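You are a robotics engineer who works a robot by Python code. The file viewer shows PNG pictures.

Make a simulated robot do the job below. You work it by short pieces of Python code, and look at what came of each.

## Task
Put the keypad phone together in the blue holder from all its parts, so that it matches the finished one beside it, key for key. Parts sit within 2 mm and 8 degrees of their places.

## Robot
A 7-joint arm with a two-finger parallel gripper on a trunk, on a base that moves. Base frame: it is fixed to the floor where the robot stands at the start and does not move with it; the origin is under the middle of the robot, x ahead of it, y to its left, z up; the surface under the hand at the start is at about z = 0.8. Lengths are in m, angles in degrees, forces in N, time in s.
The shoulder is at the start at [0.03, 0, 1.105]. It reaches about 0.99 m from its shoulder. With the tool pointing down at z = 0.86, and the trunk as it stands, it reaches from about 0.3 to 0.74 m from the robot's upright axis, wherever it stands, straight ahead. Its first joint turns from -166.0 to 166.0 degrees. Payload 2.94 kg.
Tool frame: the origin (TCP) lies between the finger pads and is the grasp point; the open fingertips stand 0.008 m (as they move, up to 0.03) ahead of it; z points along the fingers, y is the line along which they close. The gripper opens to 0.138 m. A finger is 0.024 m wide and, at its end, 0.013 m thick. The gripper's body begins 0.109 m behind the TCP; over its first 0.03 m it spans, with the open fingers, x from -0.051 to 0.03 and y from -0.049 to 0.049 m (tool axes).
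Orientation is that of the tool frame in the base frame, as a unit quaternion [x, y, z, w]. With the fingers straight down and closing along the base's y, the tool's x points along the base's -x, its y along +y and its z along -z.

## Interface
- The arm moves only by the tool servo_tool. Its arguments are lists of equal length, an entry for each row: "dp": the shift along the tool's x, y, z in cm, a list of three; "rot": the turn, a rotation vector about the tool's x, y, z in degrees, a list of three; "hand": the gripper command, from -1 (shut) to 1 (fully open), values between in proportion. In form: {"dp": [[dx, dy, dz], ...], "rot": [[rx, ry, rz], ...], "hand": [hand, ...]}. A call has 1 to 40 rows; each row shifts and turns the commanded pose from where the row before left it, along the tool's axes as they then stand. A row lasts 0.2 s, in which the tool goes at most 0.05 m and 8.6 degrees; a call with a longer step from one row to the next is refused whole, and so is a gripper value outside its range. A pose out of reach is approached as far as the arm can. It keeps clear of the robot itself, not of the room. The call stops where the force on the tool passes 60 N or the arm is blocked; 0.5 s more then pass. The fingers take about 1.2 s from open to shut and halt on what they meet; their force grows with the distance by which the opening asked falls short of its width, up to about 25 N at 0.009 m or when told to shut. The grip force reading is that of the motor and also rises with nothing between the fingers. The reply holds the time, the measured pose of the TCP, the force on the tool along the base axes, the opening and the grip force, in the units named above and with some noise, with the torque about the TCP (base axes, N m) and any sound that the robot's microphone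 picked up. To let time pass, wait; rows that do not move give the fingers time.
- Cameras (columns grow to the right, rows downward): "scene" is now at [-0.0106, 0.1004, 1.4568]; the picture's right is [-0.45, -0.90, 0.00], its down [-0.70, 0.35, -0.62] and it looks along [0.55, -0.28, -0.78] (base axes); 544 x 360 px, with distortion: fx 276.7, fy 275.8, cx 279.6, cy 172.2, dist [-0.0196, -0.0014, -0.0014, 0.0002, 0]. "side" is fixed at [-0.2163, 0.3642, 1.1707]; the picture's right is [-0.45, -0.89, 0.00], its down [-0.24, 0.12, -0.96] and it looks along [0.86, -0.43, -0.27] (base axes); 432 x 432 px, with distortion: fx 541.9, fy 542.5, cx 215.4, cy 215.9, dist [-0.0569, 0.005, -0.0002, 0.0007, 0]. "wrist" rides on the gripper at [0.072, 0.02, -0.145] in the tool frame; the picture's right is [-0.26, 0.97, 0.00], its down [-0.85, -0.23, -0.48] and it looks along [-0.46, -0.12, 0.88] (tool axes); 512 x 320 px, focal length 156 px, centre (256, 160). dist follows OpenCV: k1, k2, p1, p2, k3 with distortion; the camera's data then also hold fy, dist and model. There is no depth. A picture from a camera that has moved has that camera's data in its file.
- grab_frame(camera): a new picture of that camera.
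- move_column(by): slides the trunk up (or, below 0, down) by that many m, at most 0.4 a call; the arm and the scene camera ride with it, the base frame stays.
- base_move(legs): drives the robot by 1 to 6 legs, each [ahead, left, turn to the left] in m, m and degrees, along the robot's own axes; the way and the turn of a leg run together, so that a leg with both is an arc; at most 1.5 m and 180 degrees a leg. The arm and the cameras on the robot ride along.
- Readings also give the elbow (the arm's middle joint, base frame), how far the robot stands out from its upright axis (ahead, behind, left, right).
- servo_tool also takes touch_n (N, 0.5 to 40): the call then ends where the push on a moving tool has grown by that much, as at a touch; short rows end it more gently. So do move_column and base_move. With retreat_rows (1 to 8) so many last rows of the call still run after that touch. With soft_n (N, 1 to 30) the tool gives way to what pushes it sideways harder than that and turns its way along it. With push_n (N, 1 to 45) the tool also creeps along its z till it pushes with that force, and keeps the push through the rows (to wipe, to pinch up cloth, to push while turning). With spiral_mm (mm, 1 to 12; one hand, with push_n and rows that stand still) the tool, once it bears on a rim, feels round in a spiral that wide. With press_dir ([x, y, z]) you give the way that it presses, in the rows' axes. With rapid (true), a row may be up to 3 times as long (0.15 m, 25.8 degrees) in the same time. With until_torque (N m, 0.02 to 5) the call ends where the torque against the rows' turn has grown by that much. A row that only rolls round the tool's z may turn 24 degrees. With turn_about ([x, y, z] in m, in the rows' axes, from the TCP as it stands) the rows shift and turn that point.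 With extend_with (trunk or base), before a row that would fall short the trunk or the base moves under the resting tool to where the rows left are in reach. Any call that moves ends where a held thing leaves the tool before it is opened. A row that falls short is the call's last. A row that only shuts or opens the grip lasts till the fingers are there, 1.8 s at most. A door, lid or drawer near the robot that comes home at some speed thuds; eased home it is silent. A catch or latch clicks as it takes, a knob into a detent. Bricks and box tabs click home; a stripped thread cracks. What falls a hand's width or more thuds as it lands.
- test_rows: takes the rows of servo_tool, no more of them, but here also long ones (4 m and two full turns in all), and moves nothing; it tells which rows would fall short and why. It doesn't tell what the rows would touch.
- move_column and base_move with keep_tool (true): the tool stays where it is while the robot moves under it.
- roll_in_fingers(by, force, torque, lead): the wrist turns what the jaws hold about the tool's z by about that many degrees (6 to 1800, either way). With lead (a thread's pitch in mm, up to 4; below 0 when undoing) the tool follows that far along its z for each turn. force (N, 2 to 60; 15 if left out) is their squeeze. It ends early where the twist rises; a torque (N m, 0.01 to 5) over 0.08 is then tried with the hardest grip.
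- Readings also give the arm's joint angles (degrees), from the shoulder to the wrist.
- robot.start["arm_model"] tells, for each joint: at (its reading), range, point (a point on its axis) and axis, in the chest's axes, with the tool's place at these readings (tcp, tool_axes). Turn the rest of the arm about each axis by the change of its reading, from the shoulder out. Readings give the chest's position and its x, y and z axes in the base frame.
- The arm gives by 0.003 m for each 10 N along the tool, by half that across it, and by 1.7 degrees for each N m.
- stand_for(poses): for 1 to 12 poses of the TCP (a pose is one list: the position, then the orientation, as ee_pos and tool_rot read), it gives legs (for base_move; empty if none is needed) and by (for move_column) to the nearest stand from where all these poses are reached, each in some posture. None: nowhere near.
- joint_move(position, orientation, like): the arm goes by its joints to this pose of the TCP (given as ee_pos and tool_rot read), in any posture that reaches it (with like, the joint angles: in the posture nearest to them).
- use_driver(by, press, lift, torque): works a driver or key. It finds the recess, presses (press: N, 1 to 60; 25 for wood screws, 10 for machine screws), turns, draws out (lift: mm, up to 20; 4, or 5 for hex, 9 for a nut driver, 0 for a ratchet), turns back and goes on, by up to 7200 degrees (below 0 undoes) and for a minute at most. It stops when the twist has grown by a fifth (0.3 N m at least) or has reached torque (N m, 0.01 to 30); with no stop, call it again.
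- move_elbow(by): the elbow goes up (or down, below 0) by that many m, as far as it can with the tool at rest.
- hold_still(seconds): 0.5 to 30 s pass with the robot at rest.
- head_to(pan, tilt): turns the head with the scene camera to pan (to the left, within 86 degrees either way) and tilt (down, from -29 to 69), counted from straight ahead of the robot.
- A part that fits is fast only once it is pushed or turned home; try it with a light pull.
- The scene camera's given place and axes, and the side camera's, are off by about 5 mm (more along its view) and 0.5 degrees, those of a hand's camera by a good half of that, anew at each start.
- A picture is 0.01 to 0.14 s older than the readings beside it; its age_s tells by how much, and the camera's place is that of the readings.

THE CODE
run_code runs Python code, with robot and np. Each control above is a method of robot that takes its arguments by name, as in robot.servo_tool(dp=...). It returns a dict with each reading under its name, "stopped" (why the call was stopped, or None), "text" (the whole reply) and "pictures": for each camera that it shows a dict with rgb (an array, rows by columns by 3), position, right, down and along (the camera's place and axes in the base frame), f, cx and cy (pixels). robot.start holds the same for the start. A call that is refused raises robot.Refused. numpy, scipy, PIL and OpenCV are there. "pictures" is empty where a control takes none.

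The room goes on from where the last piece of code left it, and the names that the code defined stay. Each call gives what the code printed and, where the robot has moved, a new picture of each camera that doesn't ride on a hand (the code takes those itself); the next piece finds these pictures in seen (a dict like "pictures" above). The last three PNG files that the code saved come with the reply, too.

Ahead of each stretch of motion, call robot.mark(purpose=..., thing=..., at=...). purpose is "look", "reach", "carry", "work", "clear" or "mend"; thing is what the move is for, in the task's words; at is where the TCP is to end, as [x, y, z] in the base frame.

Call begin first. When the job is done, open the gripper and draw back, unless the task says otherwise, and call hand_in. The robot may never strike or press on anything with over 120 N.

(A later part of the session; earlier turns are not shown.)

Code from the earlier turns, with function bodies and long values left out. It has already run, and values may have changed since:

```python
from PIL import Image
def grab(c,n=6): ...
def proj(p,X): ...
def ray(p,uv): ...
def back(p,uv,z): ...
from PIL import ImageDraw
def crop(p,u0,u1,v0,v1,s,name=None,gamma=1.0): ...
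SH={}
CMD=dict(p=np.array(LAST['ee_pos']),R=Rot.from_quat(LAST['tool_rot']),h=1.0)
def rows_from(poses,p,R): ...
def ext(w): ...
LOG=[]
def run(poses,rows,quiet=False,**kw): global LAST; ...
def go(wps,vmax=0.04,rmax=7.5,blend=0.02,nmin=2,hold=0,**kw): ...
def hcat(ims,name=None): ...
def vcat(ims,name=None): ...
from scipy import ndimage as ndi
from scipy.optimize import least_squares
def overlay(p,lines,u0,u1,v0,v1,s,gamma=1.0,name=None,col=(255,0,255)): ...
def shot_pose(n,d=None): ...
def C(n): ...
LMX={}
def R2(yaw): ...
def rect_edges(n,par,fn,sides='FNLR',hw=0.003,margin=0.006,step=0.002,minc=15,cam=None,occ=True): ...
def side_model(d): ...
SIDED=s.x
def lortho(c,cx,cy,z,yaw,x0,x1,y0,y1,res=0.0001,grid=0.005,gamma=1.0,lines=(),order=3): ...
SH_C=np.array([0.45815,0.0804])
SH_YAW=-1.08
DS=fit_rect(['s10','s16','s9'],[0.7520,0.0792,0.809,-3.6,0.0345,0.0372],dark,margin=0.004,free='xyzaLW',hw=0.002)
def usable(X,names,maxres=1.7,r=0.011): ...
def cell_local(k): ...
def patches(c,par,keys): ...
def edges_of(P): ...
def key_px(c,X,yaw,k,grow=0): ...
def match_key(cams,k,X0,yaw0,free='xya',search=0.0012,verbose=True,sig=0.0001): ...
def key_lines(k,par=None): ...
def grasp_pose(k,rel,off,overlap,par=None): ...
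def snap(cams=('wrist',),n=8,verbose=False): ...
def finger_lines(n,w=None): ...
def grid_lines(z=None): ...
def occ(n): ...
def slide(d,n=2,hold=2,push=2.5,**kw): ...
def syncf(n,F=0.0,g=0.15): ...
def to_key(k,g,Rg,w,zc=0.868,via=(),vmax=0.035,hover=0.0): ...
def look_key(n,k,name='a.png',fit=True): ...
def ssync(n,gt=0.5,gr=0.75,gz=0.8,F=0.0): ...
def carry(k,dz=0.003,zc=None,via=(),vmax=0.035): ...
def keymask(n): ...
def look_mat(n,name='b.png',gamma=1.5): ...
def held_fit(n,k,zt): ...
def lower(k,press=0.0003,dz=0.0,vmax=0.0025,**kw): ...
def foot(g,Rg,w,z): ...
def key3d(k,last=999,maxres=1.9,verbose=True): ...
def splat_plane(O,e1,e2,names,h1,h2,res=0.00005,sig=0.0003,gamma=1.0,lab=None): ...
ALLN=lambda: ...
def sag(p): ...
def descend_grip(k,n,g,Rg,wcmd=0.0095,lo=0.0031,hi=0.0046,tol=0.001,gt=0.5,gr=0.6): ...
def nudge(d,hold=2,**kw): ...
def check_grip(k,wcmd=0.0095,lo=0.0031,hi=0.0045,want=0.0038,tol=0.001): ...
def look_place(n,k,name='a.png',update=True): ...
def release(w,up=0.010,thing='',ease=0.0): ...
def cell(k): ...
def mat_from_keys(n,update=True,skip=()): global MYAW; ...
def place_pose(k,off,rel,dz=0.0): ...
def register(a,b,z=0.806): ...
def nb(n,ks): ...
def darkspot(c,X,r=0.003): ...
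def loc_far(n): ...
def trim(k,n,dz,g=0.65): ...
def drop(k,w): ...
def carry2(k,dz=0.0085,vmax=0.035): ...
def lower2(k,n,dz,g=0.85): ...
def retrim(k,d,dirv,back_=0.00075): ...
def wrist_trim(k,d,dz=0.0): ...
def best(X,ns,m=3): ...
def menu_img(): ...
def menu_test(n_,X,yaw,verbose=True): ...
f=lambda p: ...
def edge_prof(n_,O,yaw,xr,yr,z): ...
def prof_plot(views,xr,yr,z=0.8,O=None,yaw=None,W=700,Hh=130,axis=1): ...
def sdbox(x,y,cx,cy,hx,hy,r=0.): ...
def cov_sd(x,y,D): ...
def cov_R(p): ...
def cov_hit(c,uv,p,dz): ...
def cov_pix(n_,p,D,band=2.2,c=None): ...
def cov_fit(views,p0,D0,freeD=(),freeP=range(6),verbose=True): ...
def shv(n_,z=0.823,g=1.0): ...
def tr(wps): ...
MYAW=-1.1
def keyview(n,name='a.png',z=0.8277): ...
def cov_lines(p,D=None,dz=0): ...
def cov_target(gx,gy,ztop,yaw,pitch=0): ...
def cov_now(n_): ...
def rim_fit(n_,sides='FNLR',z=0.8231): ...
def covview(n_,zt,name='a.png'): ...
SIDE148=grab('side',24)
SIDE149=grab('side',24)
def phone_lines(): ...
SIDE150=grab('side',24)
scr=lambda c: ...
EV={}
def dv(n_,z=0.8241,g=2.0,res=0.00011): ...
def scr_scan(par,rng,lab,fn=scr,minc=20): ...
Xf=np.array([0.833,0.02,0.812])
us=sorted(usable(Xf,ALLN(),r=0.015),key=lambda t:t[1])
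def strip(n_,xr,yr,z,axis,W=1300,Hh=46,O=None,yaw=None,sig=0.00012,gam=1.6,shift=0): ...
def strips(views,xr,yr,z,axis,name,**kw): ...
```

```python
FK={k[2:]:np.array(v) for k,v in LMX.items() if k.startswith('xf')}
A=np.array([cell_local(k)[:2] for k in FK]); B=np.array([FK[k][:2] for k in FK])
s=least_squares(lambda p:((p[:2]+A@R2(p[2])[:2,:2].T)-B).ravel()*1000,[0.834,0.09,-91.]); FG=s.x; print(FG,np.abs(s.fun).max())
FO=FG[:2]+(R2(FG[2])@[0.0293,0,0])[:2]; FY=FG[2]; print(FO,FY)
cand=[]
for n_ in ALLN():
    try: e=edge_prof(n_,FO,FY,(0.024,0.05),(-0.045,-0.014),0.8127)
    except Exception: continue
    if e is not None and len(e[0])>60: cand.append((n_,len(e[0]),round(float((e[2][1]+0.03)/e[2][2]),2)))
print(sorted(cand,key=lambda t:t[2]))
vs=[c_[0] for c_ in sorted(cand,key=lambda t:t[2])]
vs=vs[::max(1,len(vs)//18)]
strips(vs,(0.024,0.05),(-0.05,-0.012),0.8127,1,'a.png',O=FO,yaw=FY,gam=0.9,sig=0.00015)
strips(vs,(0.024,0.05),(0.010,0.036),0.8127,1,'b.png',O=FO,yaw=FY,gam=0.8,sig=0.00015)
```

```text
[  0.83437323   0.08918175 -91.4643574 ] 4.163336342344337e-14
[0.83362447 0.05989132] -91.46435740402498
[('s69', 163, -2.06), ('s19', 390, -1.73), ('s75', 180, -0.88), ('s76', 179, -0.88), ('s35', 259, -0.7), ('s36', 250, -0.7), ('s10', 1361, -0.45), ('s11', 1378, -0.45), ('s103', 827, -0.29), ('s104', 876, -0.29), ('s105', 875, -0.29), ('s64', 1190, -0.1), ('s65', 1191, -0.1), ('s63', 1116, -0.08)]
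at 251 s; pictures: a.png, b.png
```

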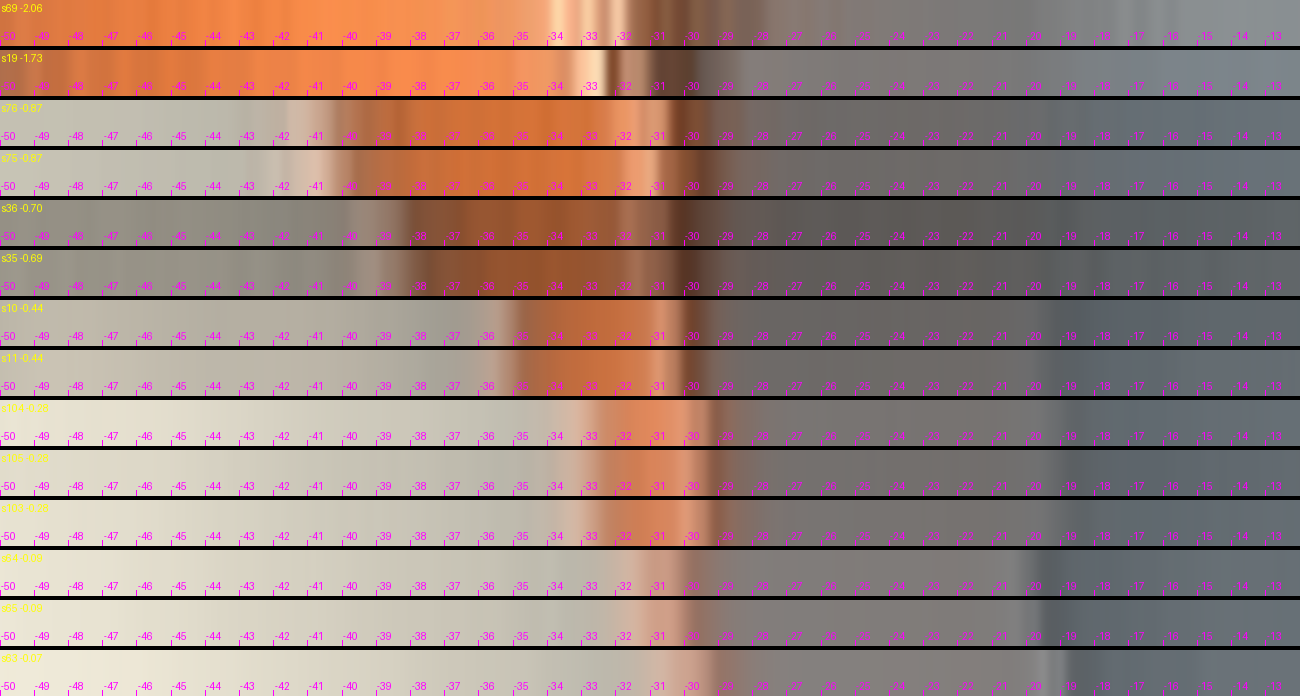

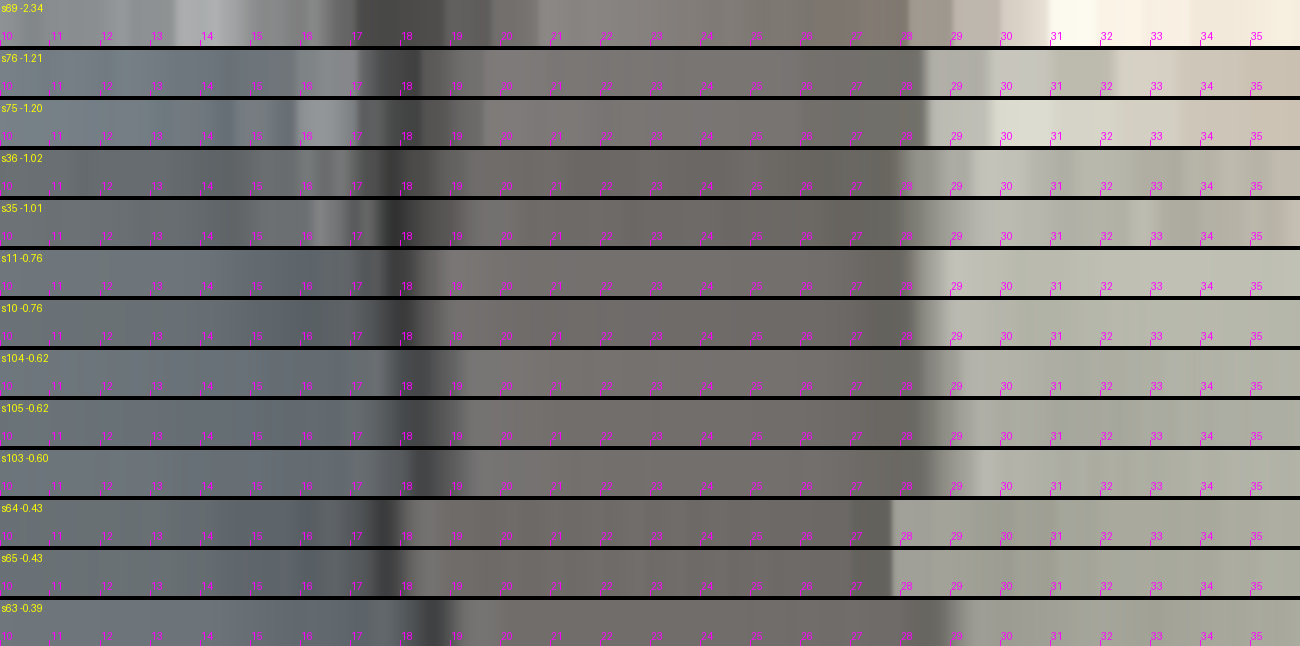

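```python
strips(['s76','s60','s57','s143','s141','s91','s95','s101','s113','s80','s48','s138','s125','s43','s46','s108','s34','s27','s39','s53'],(-0.003,0.023),(0.009,0.019),0.8219,0,'a.png')
ims=[]
for n_ in('s8','s15','s21','s22','s23'):
    I=lortho(C(n_),SH_C[0],SH_C[1],0.818,SH_YAW,-0.072,0.072,-0.034,0.034,res=0.00019,grid=0.01,gamma=1.4); ImageDraw.Draw(I).text((30,20),n_+str((C(n_)['position']*1000).round()),fill=(255,255,0)); ims.append(I)
hcat(ims).save('b.png')
for l in LOG[:32]: print(l[0],(l[1]*1000).round(1),(l[3]*1000).round(1),l[6])
```

```text
4.1 [520. 135. 880.] [520.9 133.9 881.6] [-0.3, -0.6, 0.6]
5.9 [631. 177. 862.] [631.9 176.5 861.9] [0.0, -1.0, -0.6]
7.6 [633.7 179.4 839. ] [634.1 179.3 840.4] [0.1, 0.0, -0.1]
8.1 [633.7 179.4 839. ] [634.1 179.3 840.3] [1.2, -0.9, 0.3]
10.5 [458.6  80.  855.5] [460.8  79.5 856.1] [0.8, -0.4, 0.7]
12.0 [459.3  80.1 840.5] [460.8  79.8 848.6] [0.1, -0.1, -0.1]
13.5 [458.8  80.2 841. ] [459.5  81.6 848.5] [2.4, -1.9, 0.2]
15.7 [459.5  79.9 838.5] [460.1  80.8 843.4] [0.4, 0.5, 0.6]
16.4 [458.9  80.1 843.1] [459.6  80.3 843.4] [0.4, -0.2, 0.6]
20.0 [741. 192. 874.] [741.7 192.4 876.1] [-0.6, 0.6, -0.2]
22.2 [751.7 147.6 838.5] [751.4 146.4 837.3] [0.0, 0.2, -0.6]
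22.7 [750.  147.1 837.7] [751.6 146.8 837.2] [-0.4, 0.1, 0.4]
25.5 [435.9  80.9 858. ] [436.5  80.2 857.4] [0.2, -0.2, -0.6]
27.4 [436.2  80.1 840.5] [438.1  80.8 845.2] [0.0, -0.6, 0.7]
28.9 [436.2  80.1 840. ] [437.2  79.5 844.5] [0.1, -0.4, 0.5]
29.6 [436.3  79.7 845.8] [437.1  79.4 844.4] [0.1, -0.2, 0.8]
33.0 [737.6 165.  842.7] [737.3 166.3 842.4] [-0.6, 0.4, 0.5]
34.2 [737.1 177.7 830. ] [738.8 178.4 829.5] [0.4, 0.2, -0.3]
35.0 [737.1 177.7 830. ] [738.5 178.3 829.8] [0.7, 0.3, 0.5]
37.7 [498.1  86.  856. ] [499.7  86.7 855.7] [0.2, 0.5, 0.1]
39.6 [498.3  86.2 840. ] [498.6  85.5 844.2] [0.7, 0.6, 0.6]
40.4 [498.4  86.  844.6] [500.1  85.4 845.1] [-0.1, 0.5, 1.1]
41.0 [498.4  86.  844.6] [500.1  85.5 845.1] [-1.4, -0.3, -0.6]
44.8 [633.   94.  836.6] [633.8  93.5 838. ] [0.2, 0.8, 0.8]
45.6 [632.8  93.8 835.8] [632.3  96.9 836.2] [-0.1, -0.3, -0.5]
46.2 [632.8  93.8 835.8] [633.6  93.9 835.6] [-0.5, 0.6, -0.2]
48.7 [456.4  80.2 860.1] [456.8  80.3 860.1] [-0.5, 0.3, -0.2]
50.3 [456.3  80.3 850. ] [458.2  80.8 854.4] [-0.4, 0.1, 0.4]
50.9 [456.2  80.2 854.1] [456.3  81.7 853.9] [-0.4, 0.2, 0.7]
51.5 [456.2  80.6 854.2] [456.3  81.7 853.8] [0.9, 0.6, 0.2]
54.6 [758.4  78.9 837.6] [758.9  79.2 837.6] [-0.9, 0.7, 0.0]
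55.4 [758.2  79.1 837.4] [758.9  79.  837.8] [0.8, -0.1, 0.6]
at 251 s; pictures: a.png, b.png
```

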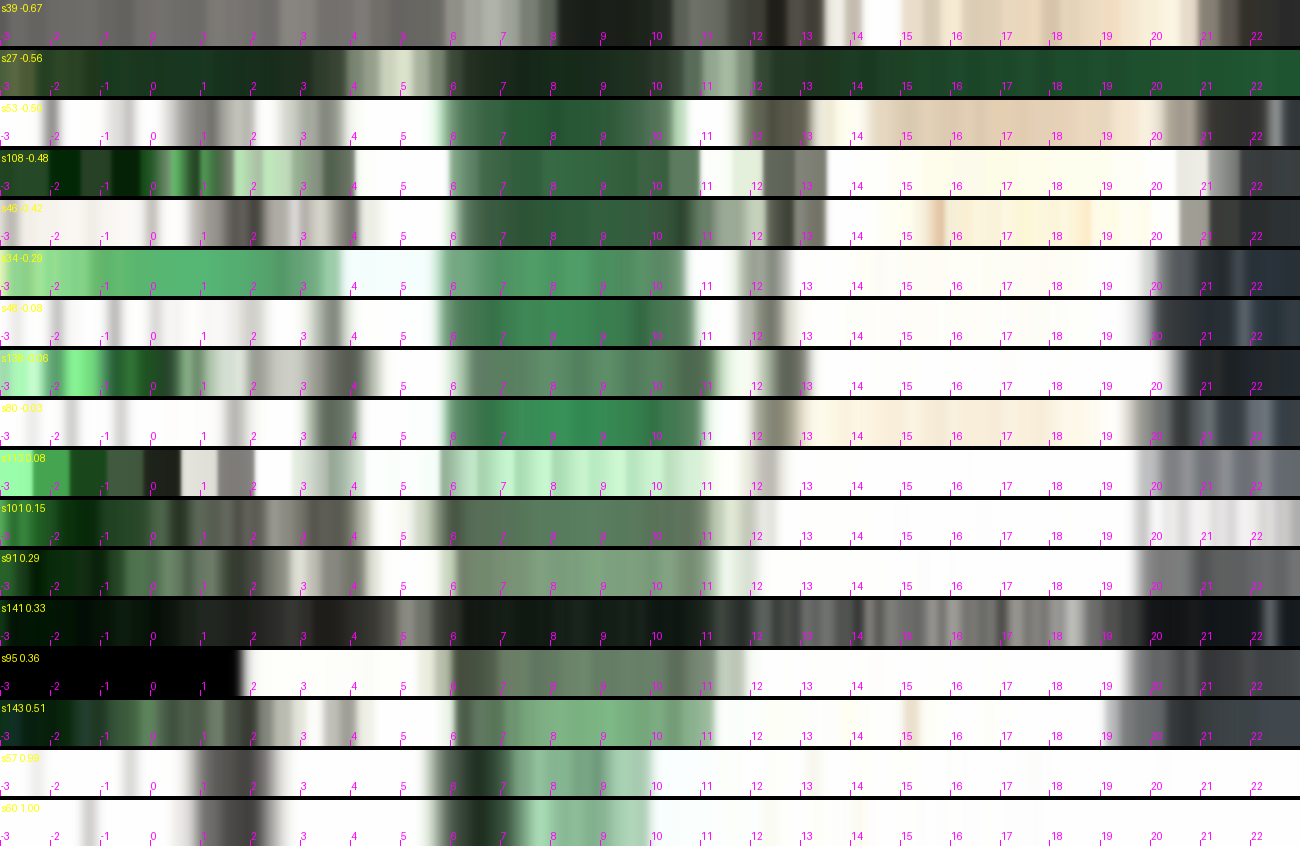

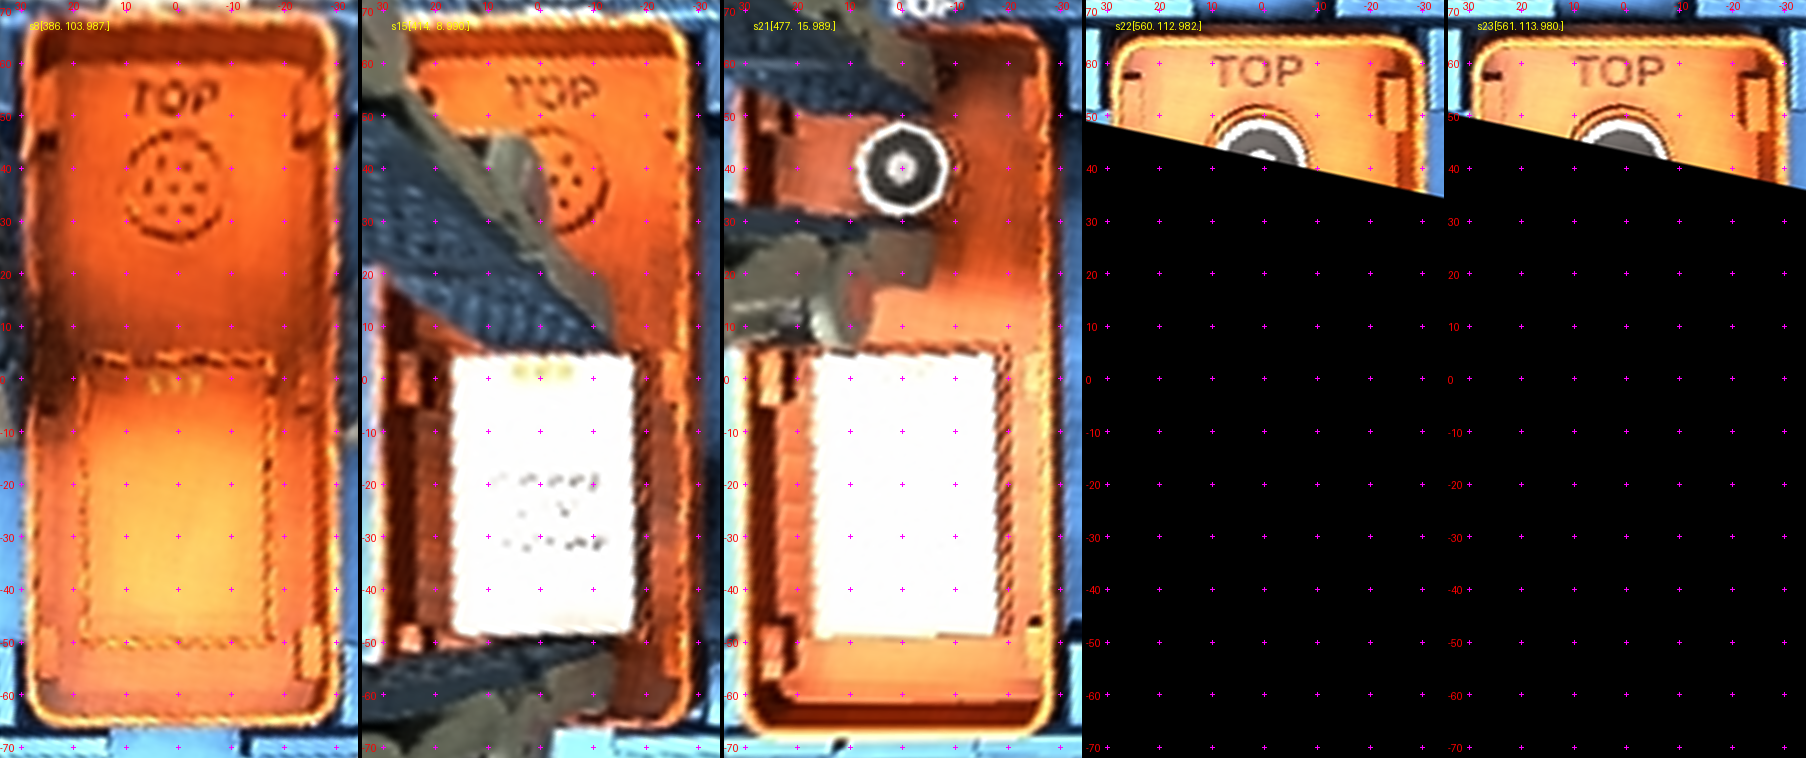

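```python
def plot2(views,xr,yr,z,axis,O=None,yaw=None,W=1300,Hh=170):
    return prof_plot(views,xr,yr,z=z,O=SH_C if O is None else O,yaw=SH_YAW if yaw is None else yaw,W=W,Hh=Hh,axis=axis)
def prof_plot(views,xr,yr,z=0.8,O=None,yaw=None,W=700,Hh=130,axis=1):
    ims=[]
    for n_ in views:
        c=C(n_); vv,uu=np.mgrid[0:320,0:512]; P=np.stack([uu,vv],-1).reshape(-1,2); d=ray(c,P); P=P[d[:,2]<-0.1]; Q=(back(c,P,z)-np.r_[O,z])@R2(yaw)
        m=(Q[:,0]>xr[0])&(Q[:,0]<xr[1])&(Q[:,1]>yr[0])&(Q[:,1]<yr[1]); Q=Q[m]; val=c['rgb'][P[m,1],P[m,0]].astype(float); cl=(c['position']-np.r_[O,z])@R2(yaw)
        I=Image.new('RGB',(W,Hh),(255,255,255)); d=ImageDraw.Draw(I); rr=yr if axis==1 else xr
        for y in np.arange(np.ceil(rr[0]*1000),rr[1]*1000):
            u=(y/1000-rr[0])/(rr[1]-rr[0])*W; d.line([u,0,u,Hh],fill=(200,200,255)); d.text((u+1,Hh-11),f'{y:.0f}',fill=(0,0,255))
        for q,v in zip(Q,val):
            u=(q[axis]-rr[0])/(rr[1]-rr[0])*W
            for ch,col in((0,(255,0,0)),(2,(0,0,200))): vv=Hh-v[ch]/260*Hh; d.ellipse([u-1,vv-1,u+1,vv+1],fill=col)
        d.text((2,2),f'{n_} slope {(cl[axis]-np.mean(rr))/cl[2]:.2f}',fill=(0,0,0)); ims.append(I)
    return vcat(ims)
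plot2(['s145','s146','s147','s148','s149','s150'],(0.048,0.073),(-0.016,0.016),0.8245,0).save('a.png')
plot2(['s146','s147','s149','s150'],(-0.074,-0.056),(-0.010,0.010),0.8245,0).save('b.png')
plot2(['s146','s147','s149','s150'],(0.012,0.03),(-0.014,0.014),0.8245,0).save('c.png')
```

```text
at 251 s; pictures: a.png, b.png, c.png
```

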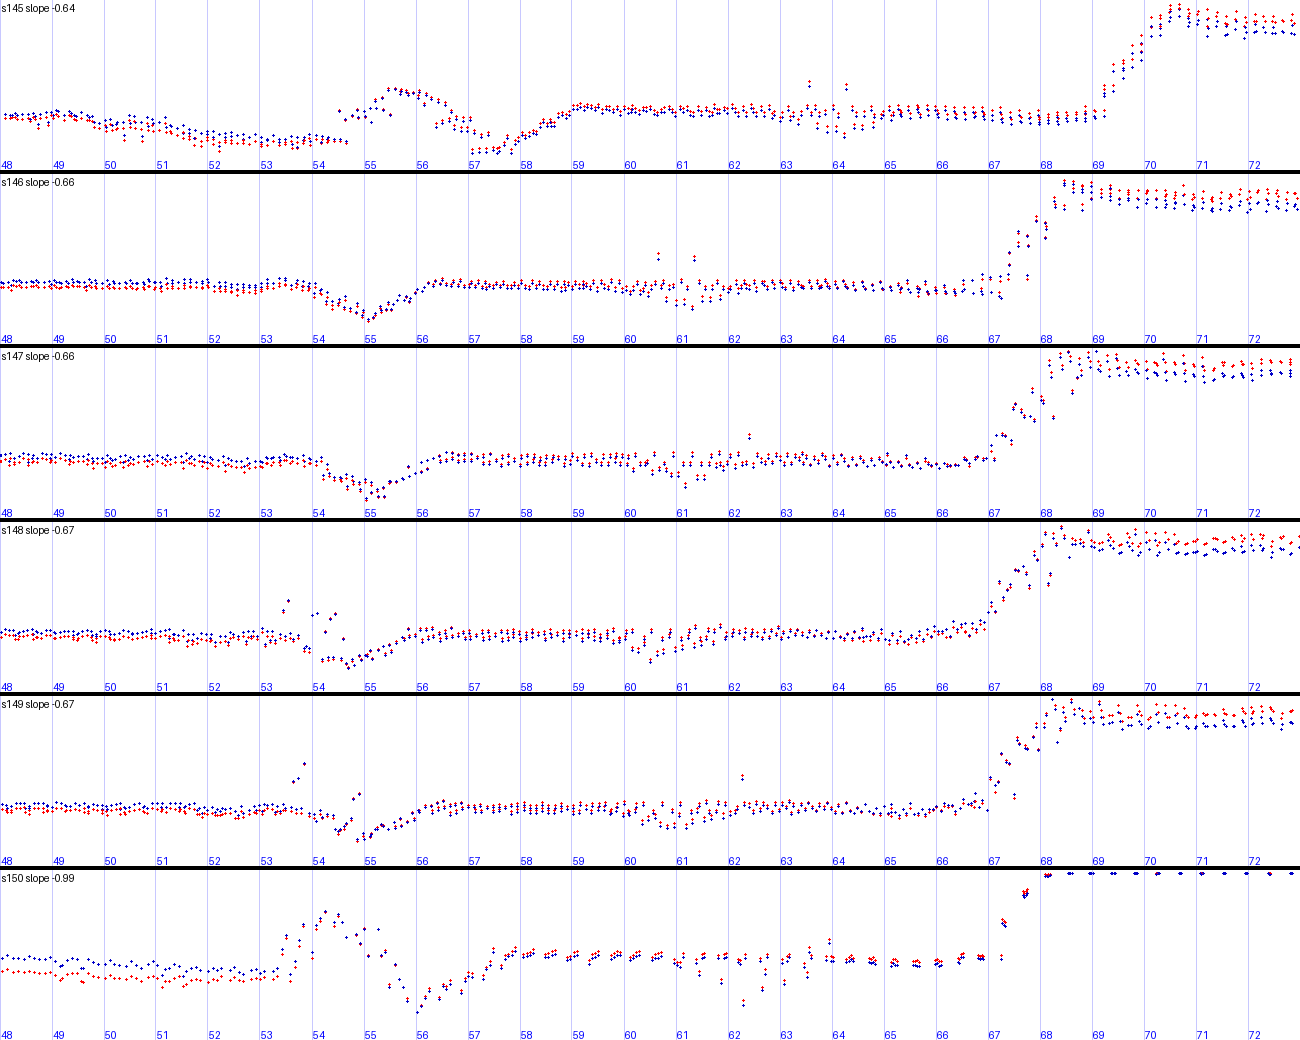

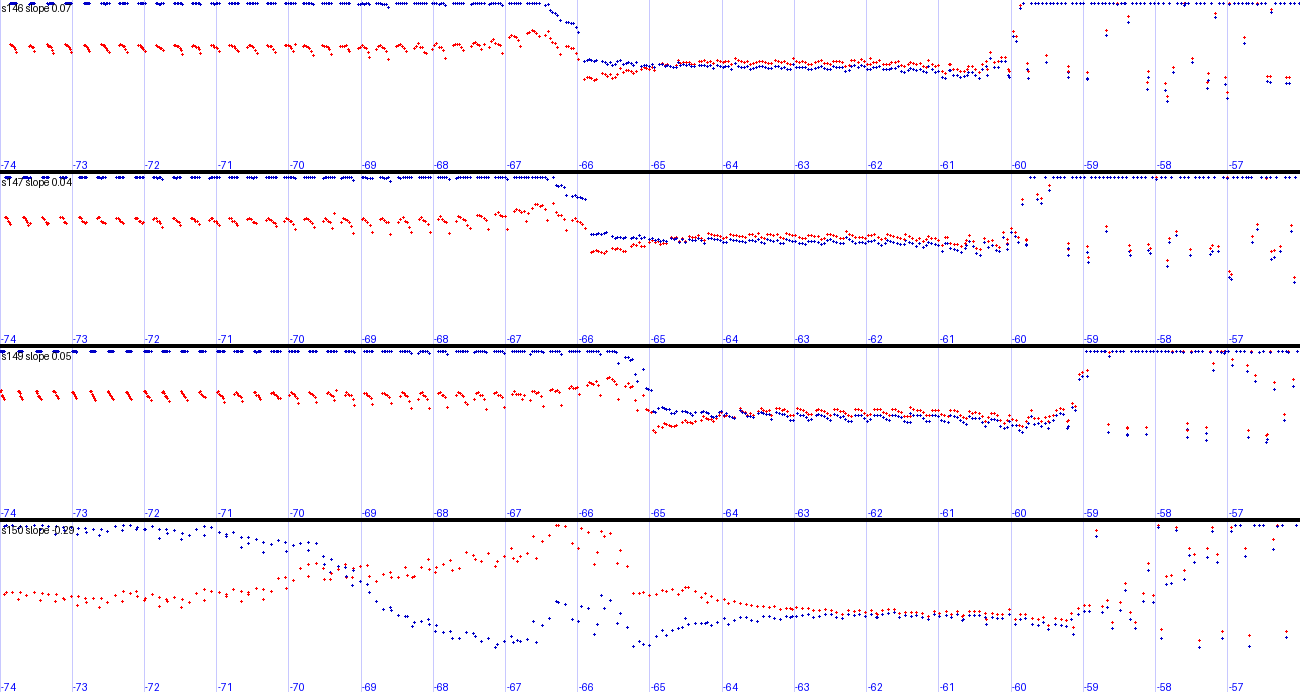

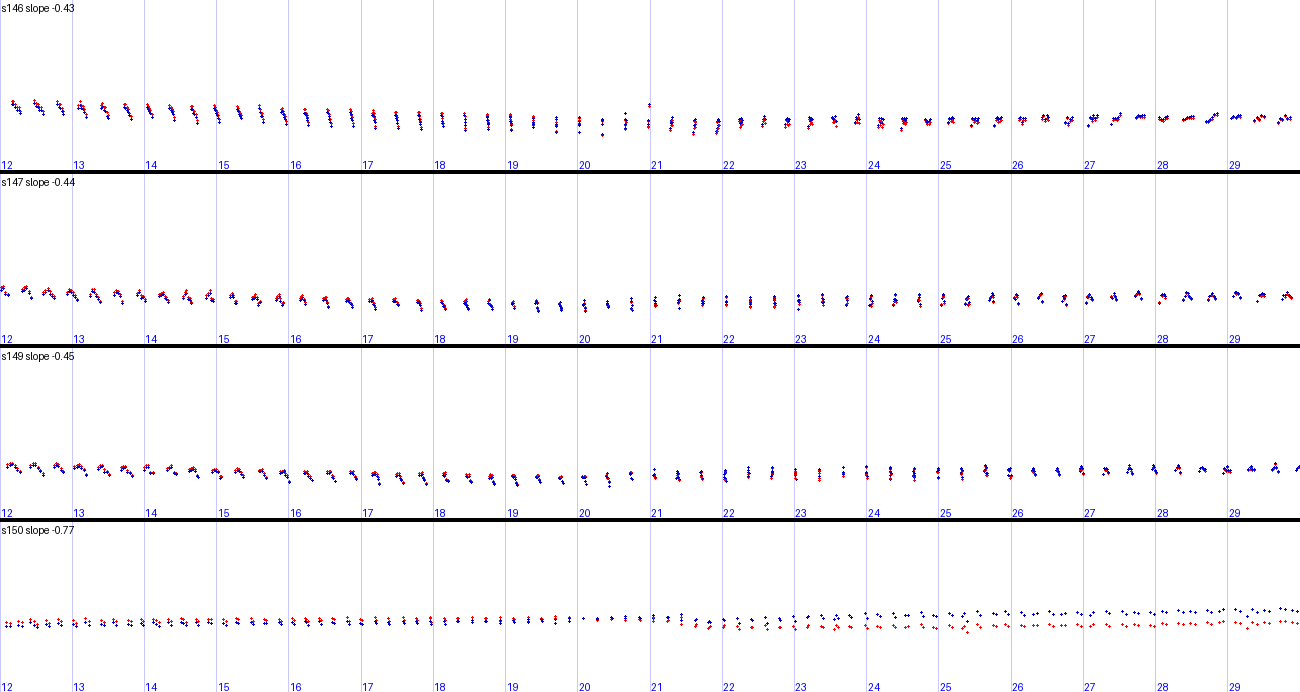

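```python
def side_prof(pic,x,yr,zr,face='end',W=1200,Hh=170,lab=''):
    c=side_model(SIDED); c['rgb']=pic['rgb']; vv,uu=np.mgrid[250:380,120:260]; P=np.stack([uu,vv],-1).reshape(-1,2); d=ray(c,P)@R2(SH_YAW); o=(c['position']-np.r_[SH_C,0])@R2(SH_YAW)
    a,b=(0,1) if face=='end' else (1,0); X=o+d*((x-o[a])/d[:,a])[:,None]; m=(X[:,b]>yr[0])&(X[:,b]<yr[1])&(X[:,2]>zr[0])&(X[:,2]<zr[1]); val=c['rgb'][P[m,1],P[m,0]].astype(float)
    I=Image.new('RGB',(W,Hh),(255,255,255)); dr=ImageDraw.Draw(I)
    for z in np.arange(np.ceil(zr[0]*1000),zr[1]*1000):
        u=(z/1000-zr[0])/(zr[1]-zr[0])*W; dr.line([u,0,u,Hh],fill=(200,200,255)); dr.text((u+1,Hh-11),f'{z:.0f}',fill=(0,0,255))
    for z,v in zip(X[m,2],val):
        u=(z-zr[0])/(zr[1]-zr[0])*W
        for ch,col in((0,(255,0,0)),(2,(0,0,200))): vv=Hh-v[ch]/230*Hh; dr.ellipse([u-1,vv-1,u+1,vv+1],fill=col)
    dr.text((2,2),lab,fill=(0,0,0)); return I
pics=[('148',SIDE148),('149',SIDE149),('150',SIDE150)]
vcat([side_prof(p_,-0.0653,(-0.02,0.012),(0.808,0.836),lab=l+' near end') for l,p_ in pics]+[side_prof(p_,0.029,(0.035,0.058),(0.812,0.836),'side',lab=l+' left side far') for l,p_ in pics]).save('a.png')
```

```text
at 251 s; pictures: a.png
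```

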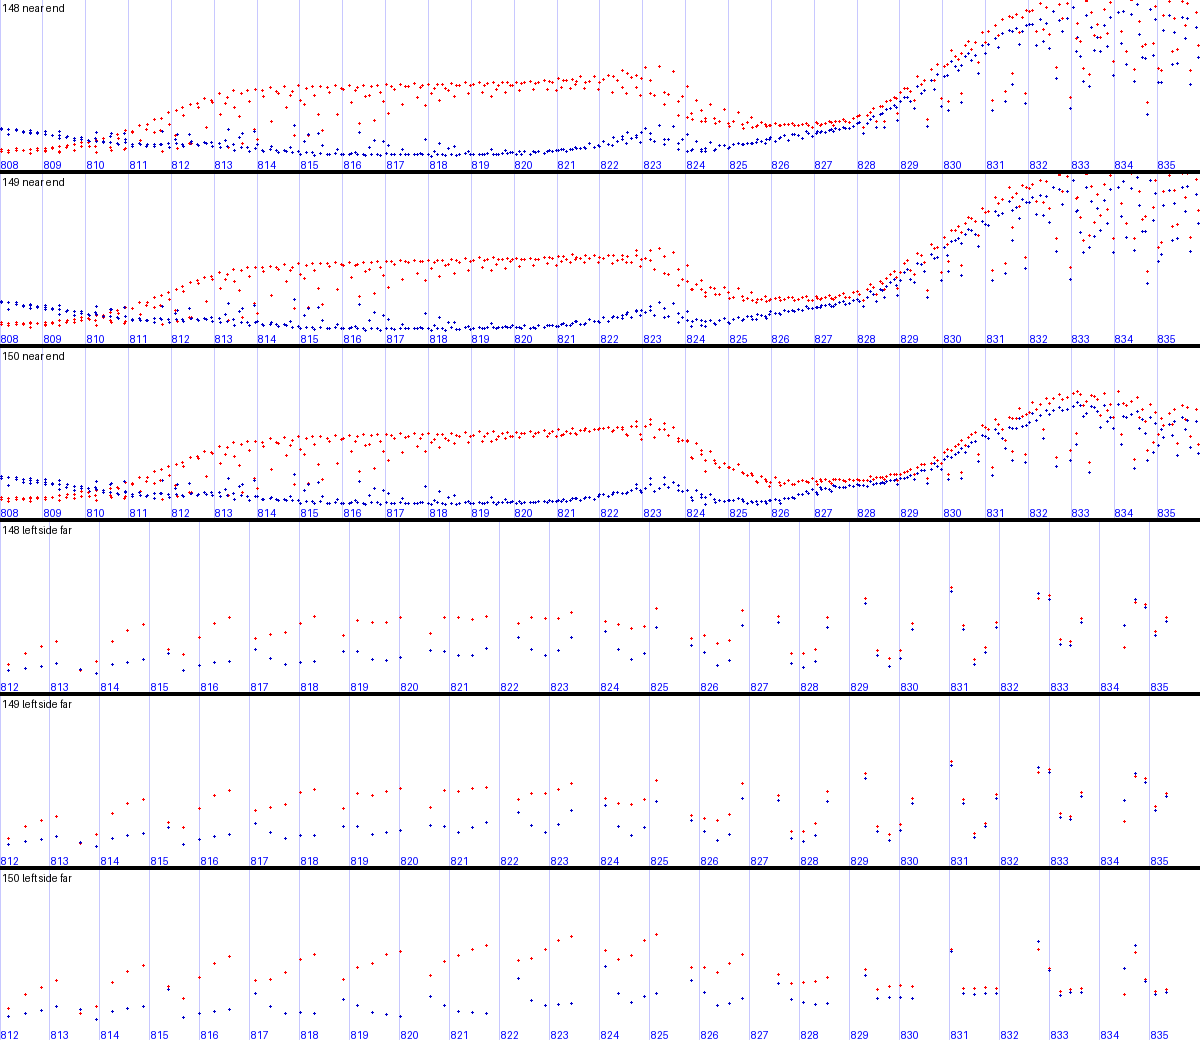

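```python
ssync('s150',gt=0.6,gr=0.6,gz=0.8)
pc=np.array([0.4585,0.0797,0.8587]); robot.mark(purpose='mend',thing='front cover',at=[0.4585,0.0797,0.8546])
r=go([(np.r_[pc[:2]-[0.004,0],0.8607],None,None),(pc,None,None)],vmax=0.02,blend=0.002,quiet=True)
n=snap(verbose=True); mat_from_keys(n,True); SIDE151=grab('side',24)
hcat([lortho(C(n),SH_C[0],SH_C[1],0.8245,SH_YAW,-0.072,0.072,-0.036,0.036,res=0.00012,grid=0.01,gamma=1.0),overlay(C(n),phone_lines()+finger_lines(n),190,330,50,200,8)]).save('a.png')
vcat([plot2([n],(-0.074,-0.056),(-0.010,0.010),0.8245,0),plot2([n],(0.048,0.073),(-0.016,0.016),0.8245,0),plot2([n],(-0.046,-0.02),(0.022,0.036),0.8245,1),plot2([n],(-0.046,-0.02),(-0.036,-0.022),0.8245,1),side_prof(SIDE151,-0.0653,(-0.02,0.012),(0.808,0.836),W=1300)]).save('b.png')
```

```text
err xyz [-0.43 -0.94 -0.89] rad/tan -0.8 -0.66 [ 0.39 -0.02  0.1 ]
t=251.9 rows=5 ee=[0.4595, 0.0798, 0.8585] err_mm=[ 1.   0.1 -0.2] err_deg=[0.23 0.   0.02] F=[0.6, 0.5, -0.4] T=[-0.01, 0.04, 0.01] w=0.0514 gf=0.0 stop=None joints allow a turn about the tool's z of: [210.0, -260.0]
loc s151 13 med px 0.05 [ 0.   -0.91 -1.02] [0.   0.03 0.12]
s151 vision [459.18  79.71 858.75] [ 0.28  0.13 -0.9 ] | cam reading [459.18  80.63 859.77] [ 0.28  0.1  -1.03] | ee [459.5  79.8 858.5] [ 0.23  0.   -0.92]
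7 [ 0.1  -0.02] 0.13; # [ 0.25 -0.16] 0.29; 9 [ 0.17 -0.19] 0.37; 6 [-0.06  0.01] 0.28; * [-0.04  0.3 ] 0.02; 4 [-0.11 -0.01] 0.35; 1 [0.2 0.2] 0.15; CALL [-0.19 -0.11] 0.31; 3 [-0.2  -0.16] 0.33; END [-0.08  0.09] 0.23; 5 [ 0.02 -0.04] 0.33; 0 [0.08 0.  ] 0.29; 2 [0.09 0.17] 0.27; MENU [-0.03  0.14] 0.2; 8 [-0.    0.03] 0.49; 
mat shift [-0.19  0.1  -0.12] now [429.84  79.99] -0.65
at 252 s; pictures: scene, side, a.png, b.png
```

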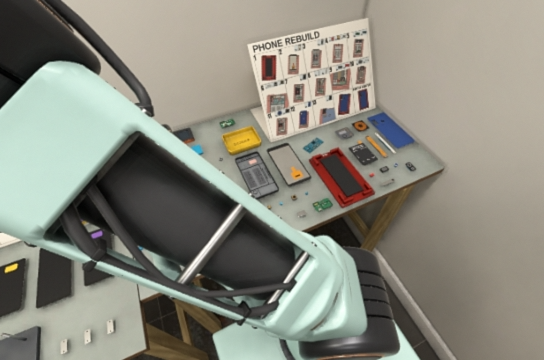

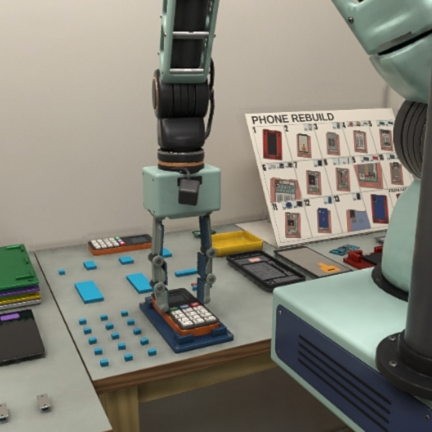

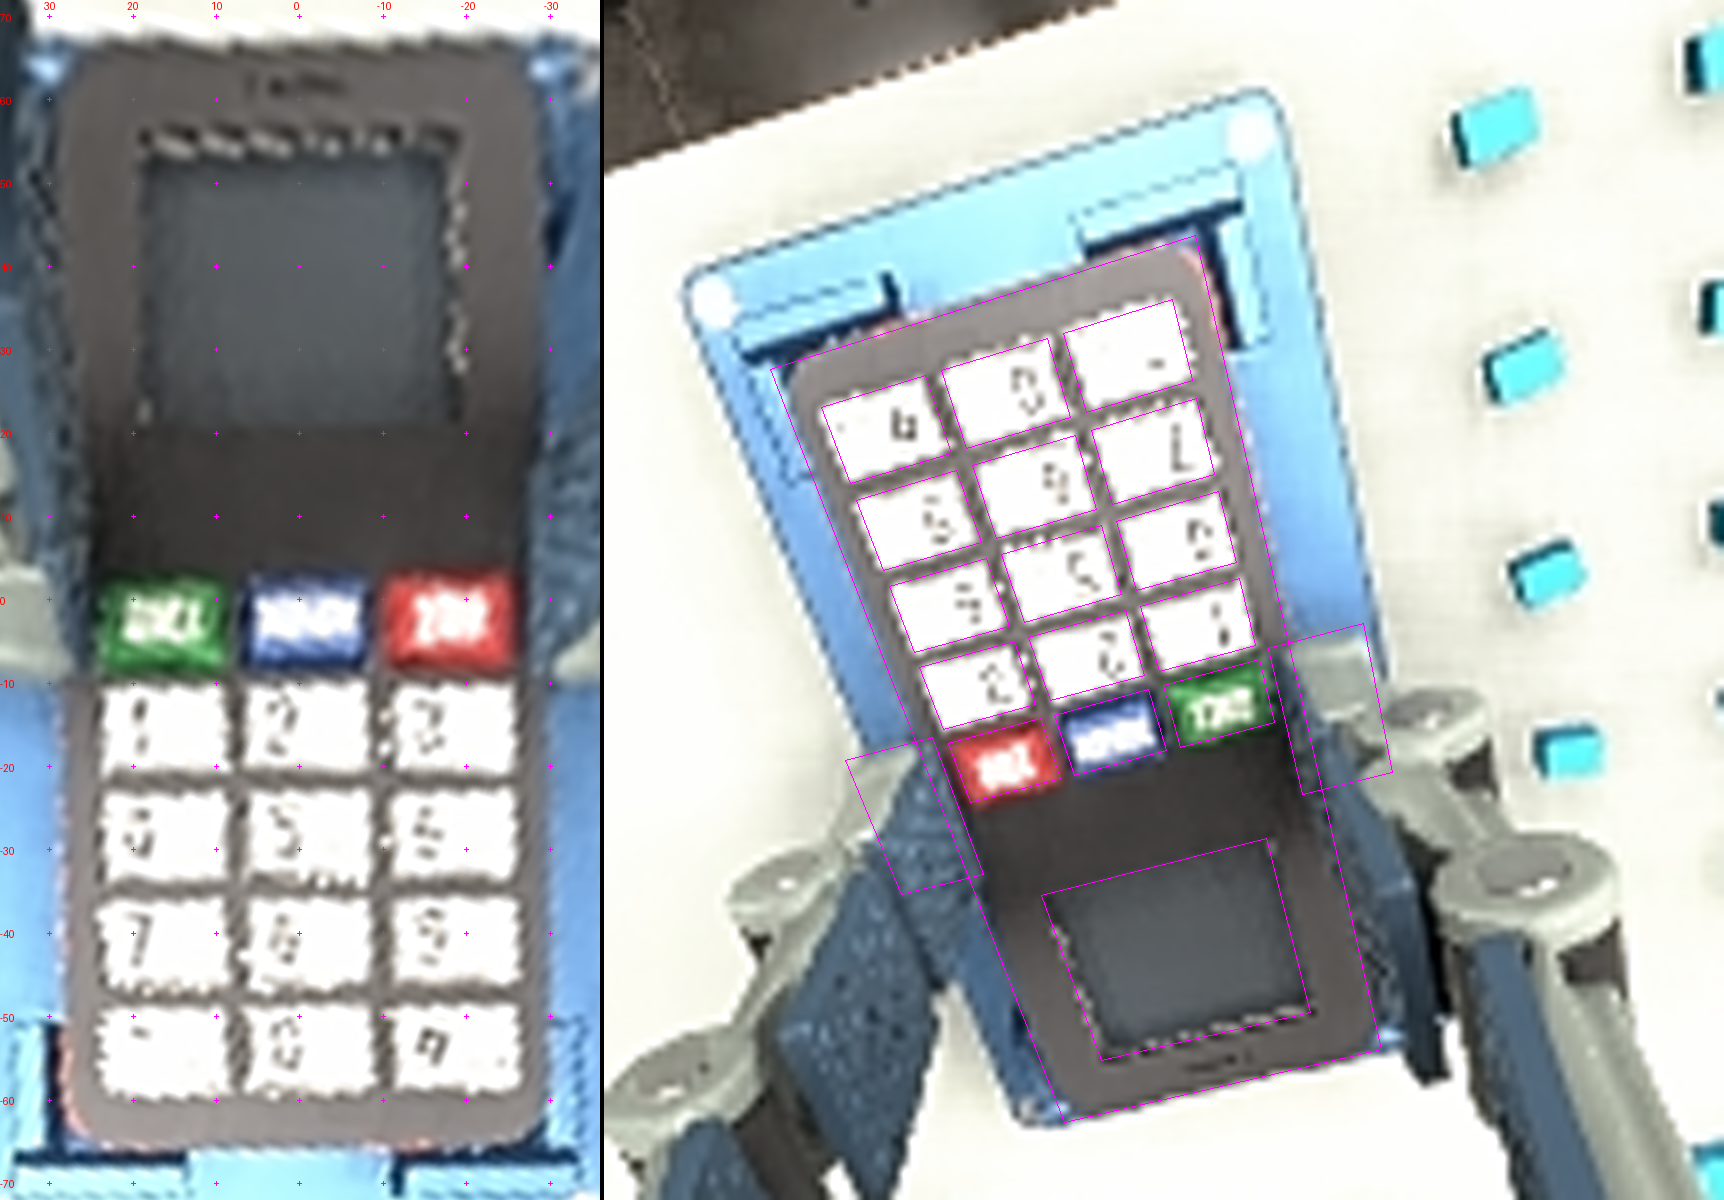

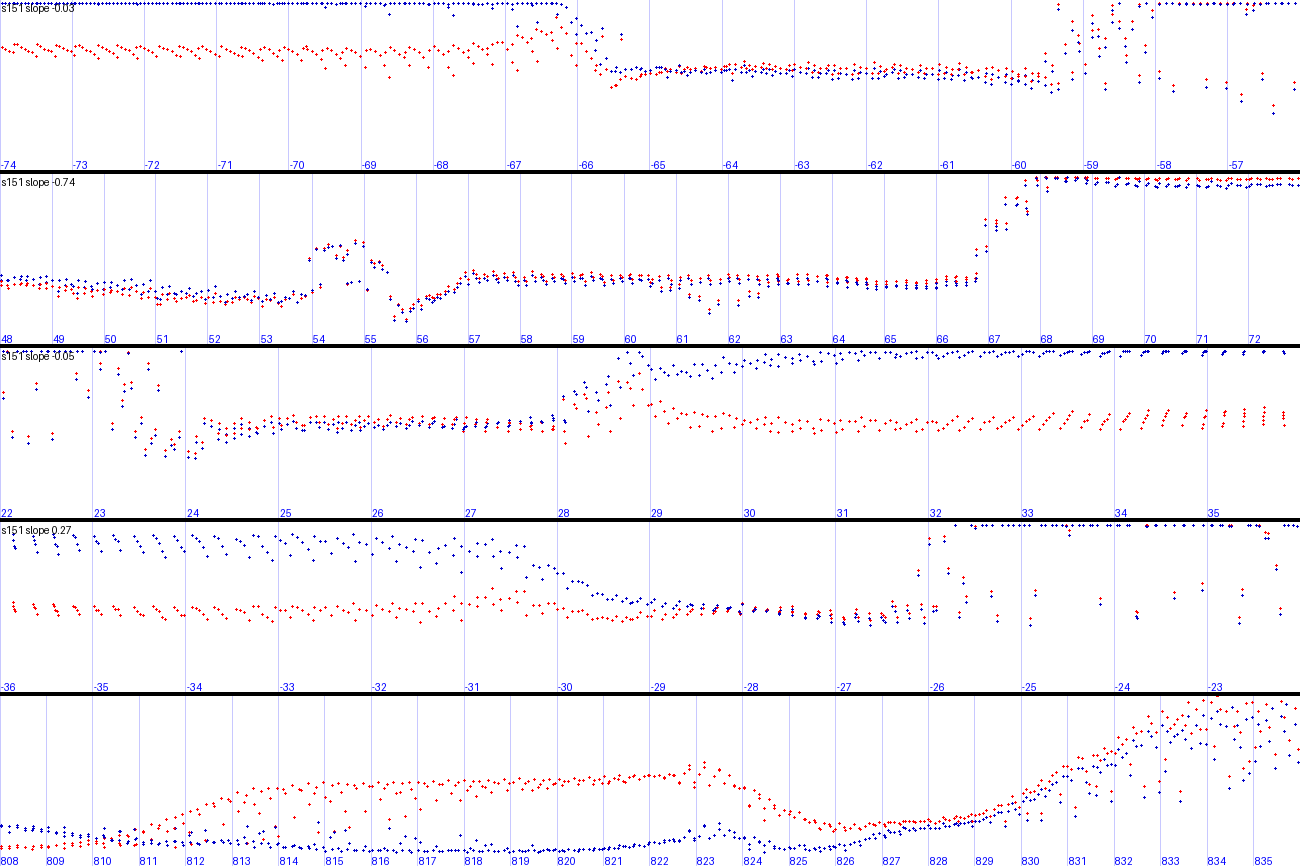

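```python
cs=side_model(SIDED)
def sreg(A,B,pts,lab):
    ga=ndi.gaussian_filter(A['rgb'].astype(float).mean(2),0.5); gb=ndi.gaussian_filter(B['rgb'].astype(float).mean(2),0.5); uv=proj(cs,pts); va=ndi.map_coordinates(ga,[uv[:,1],uv[:,0]],order=3)
    def f(x):
        q=proj(cs,pts+[0,(x[1]-10)/1000,(x[0]-10)/1000]); vb=ndi.map_coordinates(gb,[q[:,1],q[:,0]],order=3); M=np.stack([vb,0*vb+1],1); return M@np.linalg.lstsq(M,va,rcond=None)[0]-va
    s=least_squares(f,[10,10.],diff_step=0.01); print(lab,'dz,dy',(s.x-10).round(2),'rms',np.sqrt(np.mean(s.fun**2)).round(1))
G=np.array([[a,b,0] for a in np.linspace(-0.003,0.003,7) for b in np.linspace(-0.007,0.007,15)])
for ks in(['*','0','#'],['7','8','9'],['4','5','6'],['2','3'],['MENU','END']):
    sreg(SIDE149,SIDE151,np.concatenate([cell(k)+[0,0,0.8277]+G for k in ks]),str(ks))
Hp=np.array([[0.39,b,z] for b in np.linspace(0.04,0.12,40) for z in np.linspace(0.80,0.818,12)]); sreg(SIDE149,SIDE151,Hp,'holder')
for k in('*','0','#','7','8','9','4','5','6','1','2','3','MENU','END'):
    X=np.r_[cell(k)[:2],0.8277]; q,e=match_key([C('s150'),C('s151')],k,X,MYAW,free='xyz',search=0.0006,verbose=False); print(k,((q[:3]-X)*1000).round(2),round(e,2),end='; ')
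print()
for k in('*','0','#','7','8','9','4','5','6','1','2','3','MENU','END'):
    X=np.r_[cell(k)[:2],0.8277]-[0.0013,-0.0006,0]; q,e=match_key([C('s141'),C('s145')],k,X,MYAW,free='xyz',search=0.0006,verbose=False); print(k,((q[:3]-X)*1000).round(2),round(e,2),end='; ')
hcat([crop(s_,160,225,305,345,11) for s_ in(SIDE149,SIDE151)]).save('a.png')
```

```text
['*', '0', '#'] dz,dy [ 1.05 -0.24] rms 9.1
['7', '8', '9'] dz,dy [ 0.72 -0.16] rms 11.5
['4', '5', '6'] dz,dy [ 0.4  -0.11] rms 7.7
['2', '3'] dz,dy [0.32 0.09] rms 10.4
['MENU', 'END'] dz,dy [0.62 0.17] rms 6.9
holder dz,dy [-0.02 -0.03] rms 0.9
* [-0.16  0.24  0.72] 0.26; 0 [0.01 0.04 0.19] 0.29; # [0.15 0.01 0.6 ] 0.34; 7 [-0.12  0.13 -0.18] 0.31; 8 [-0.09  0.08  0.02] 0.43; 9 [-0.14  0.17  1.34] 0.45; 4 [ 0.13 -0.02 -1.48] 0.34; 5 [-0.09 -0.02 -0.04] 0.38; 6 [-0.33  0.13  0.25] 0.28; 1 [ 0.63  0.19 -1.61] 0.18; 2 [-0.09  0.21  0.08] 0.27; 3 [-0.39 -0.04  0.12] 0.36; MENU [-0.52  0.23  0.76] 0.24; END [-0.5   0.28  0.59] 0.33; 
* [0.15 0.1  0.12] 0.17; 0 [-0.17  0.29  0.07] 0.49; # [-0.34  0.35  0.06] 0.43; 7 [-0.02 -0.07 -0.88] 0.51; 8 [0.2  0.13 0.51] 0.39; 9 [-0.06  0.22  0.17] 0.41; 4 [-0.28 -0.16 -0.15] 0.22; 5 [-0.19 -0.05  0.17] 0.31; 6 [-0.23  0.1   0.03] 0.29; 1 [-0.37 -0.2  -0.07] 0.19; 2 [-0.22 -0.09  0.39] 0.2; 3 [-0.39  0.05  0.04] 0.35; MENU [-0.21  0.12  0.26] 0.25; END [-0.4   0.32  0.  ] 0.26;
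at 252 s; pictures: a.png
```

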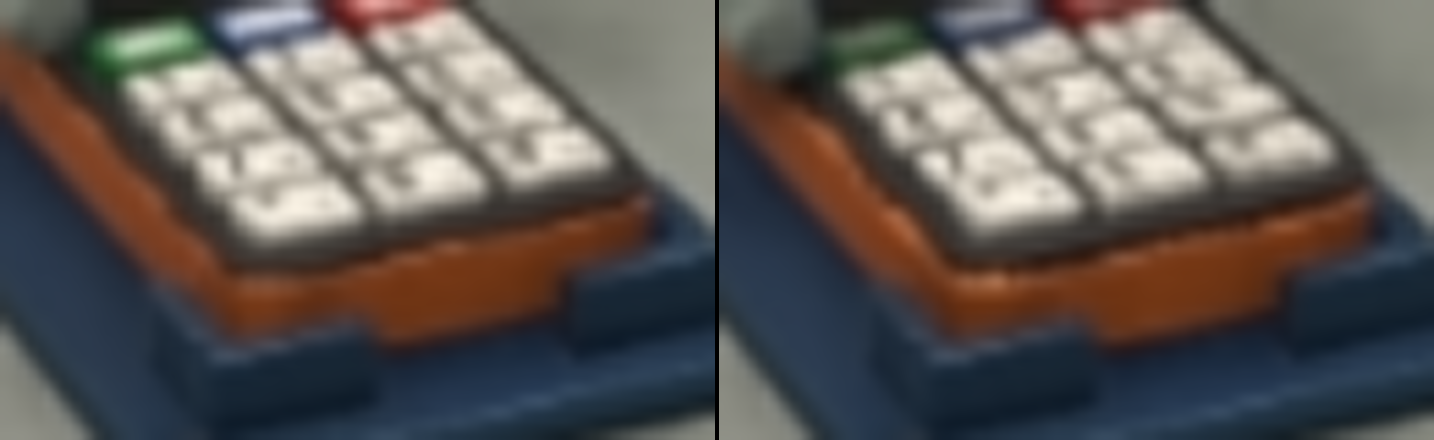

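```python
def state(n_,r):
    p,R=shot_pose(n_); print('TCP',(p*1000).round(2),'tip z',round((p[2]-ext(r['grip_width'])-0.0002)*1000,2)); mat_from_keys(n_,True)
def press(F,rows=5,d=(0,0,0),**kw):
    p0=CMD['p'].copy(); poses=[(p0+np.array(d)*min(1,(i+1)/max(1,rows-2)),CMD['R'],CMD['h']) for i in range(rows)]
    r=run(poses,rows_from(poses,CMD['p'],CMD['R']),quiet=True,push_n=F,**kw); n=snap(); state(n,r); return n,r
n,r=press(4,rows=6); SIDE152=grab('side',24)
vcat([plot2([n],(-0.074,-0.056),(-0.010,0.010),0.8245,0),plot2([n],(0.048,0.073),(-0.016,0.016),0.8245,0),side_prof(SIDE152,-0.0653,(-0.02,0.012),(0.808,0.836),W=1300)]).save('b.png')
```

```text
t=253.3 rows=6 ee=[0.4587, 0.0807, 0.8555] err_mm=[ 0.2  1.  -3.2] err_deg=[ 0.11 -0.11  0.02] F=[-0.7, -0.1, 3.8] T=[-0.08, 0.04, 0.0] w=0.0514 gf=0.3 stop=None mean force: [0.16, 0.06, 2.17] joints allow a turn about the tool's z of: [210.0, -260.0] heard: snap
TCP [458.49  80.26 854.81] tip z 824.41
7 [-0.    0.12] 0.16; # [-0.11  0.21] 0.41; 9 [ 0.52 -0.06] 0.28; 6 [-0.04  0.04] 0.2; * [ 0.01 -0.08] 0.03; 4 [-0.08 -0.07] 0.37; 1 [0.07 0.01] 0.03; CALL [-0.12 -0.11] 0.3; 3 [-0.17  0.01] 0.16; END [0.14 0.08] 0.17; 5 [ 0.16 -0.19] 0.31; 0 [-0.02  0.16] 0.52; 2 [0.08 0.09] 0.32; MENU [0.03 0.09] 0.21; 8 [ 0.06 -0.01] 0.42; 
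mat shift [-0.22  0.18  0.02] now [429.62  80.17] -0.63
at 253 s; pictures: scene, side, b.png
```

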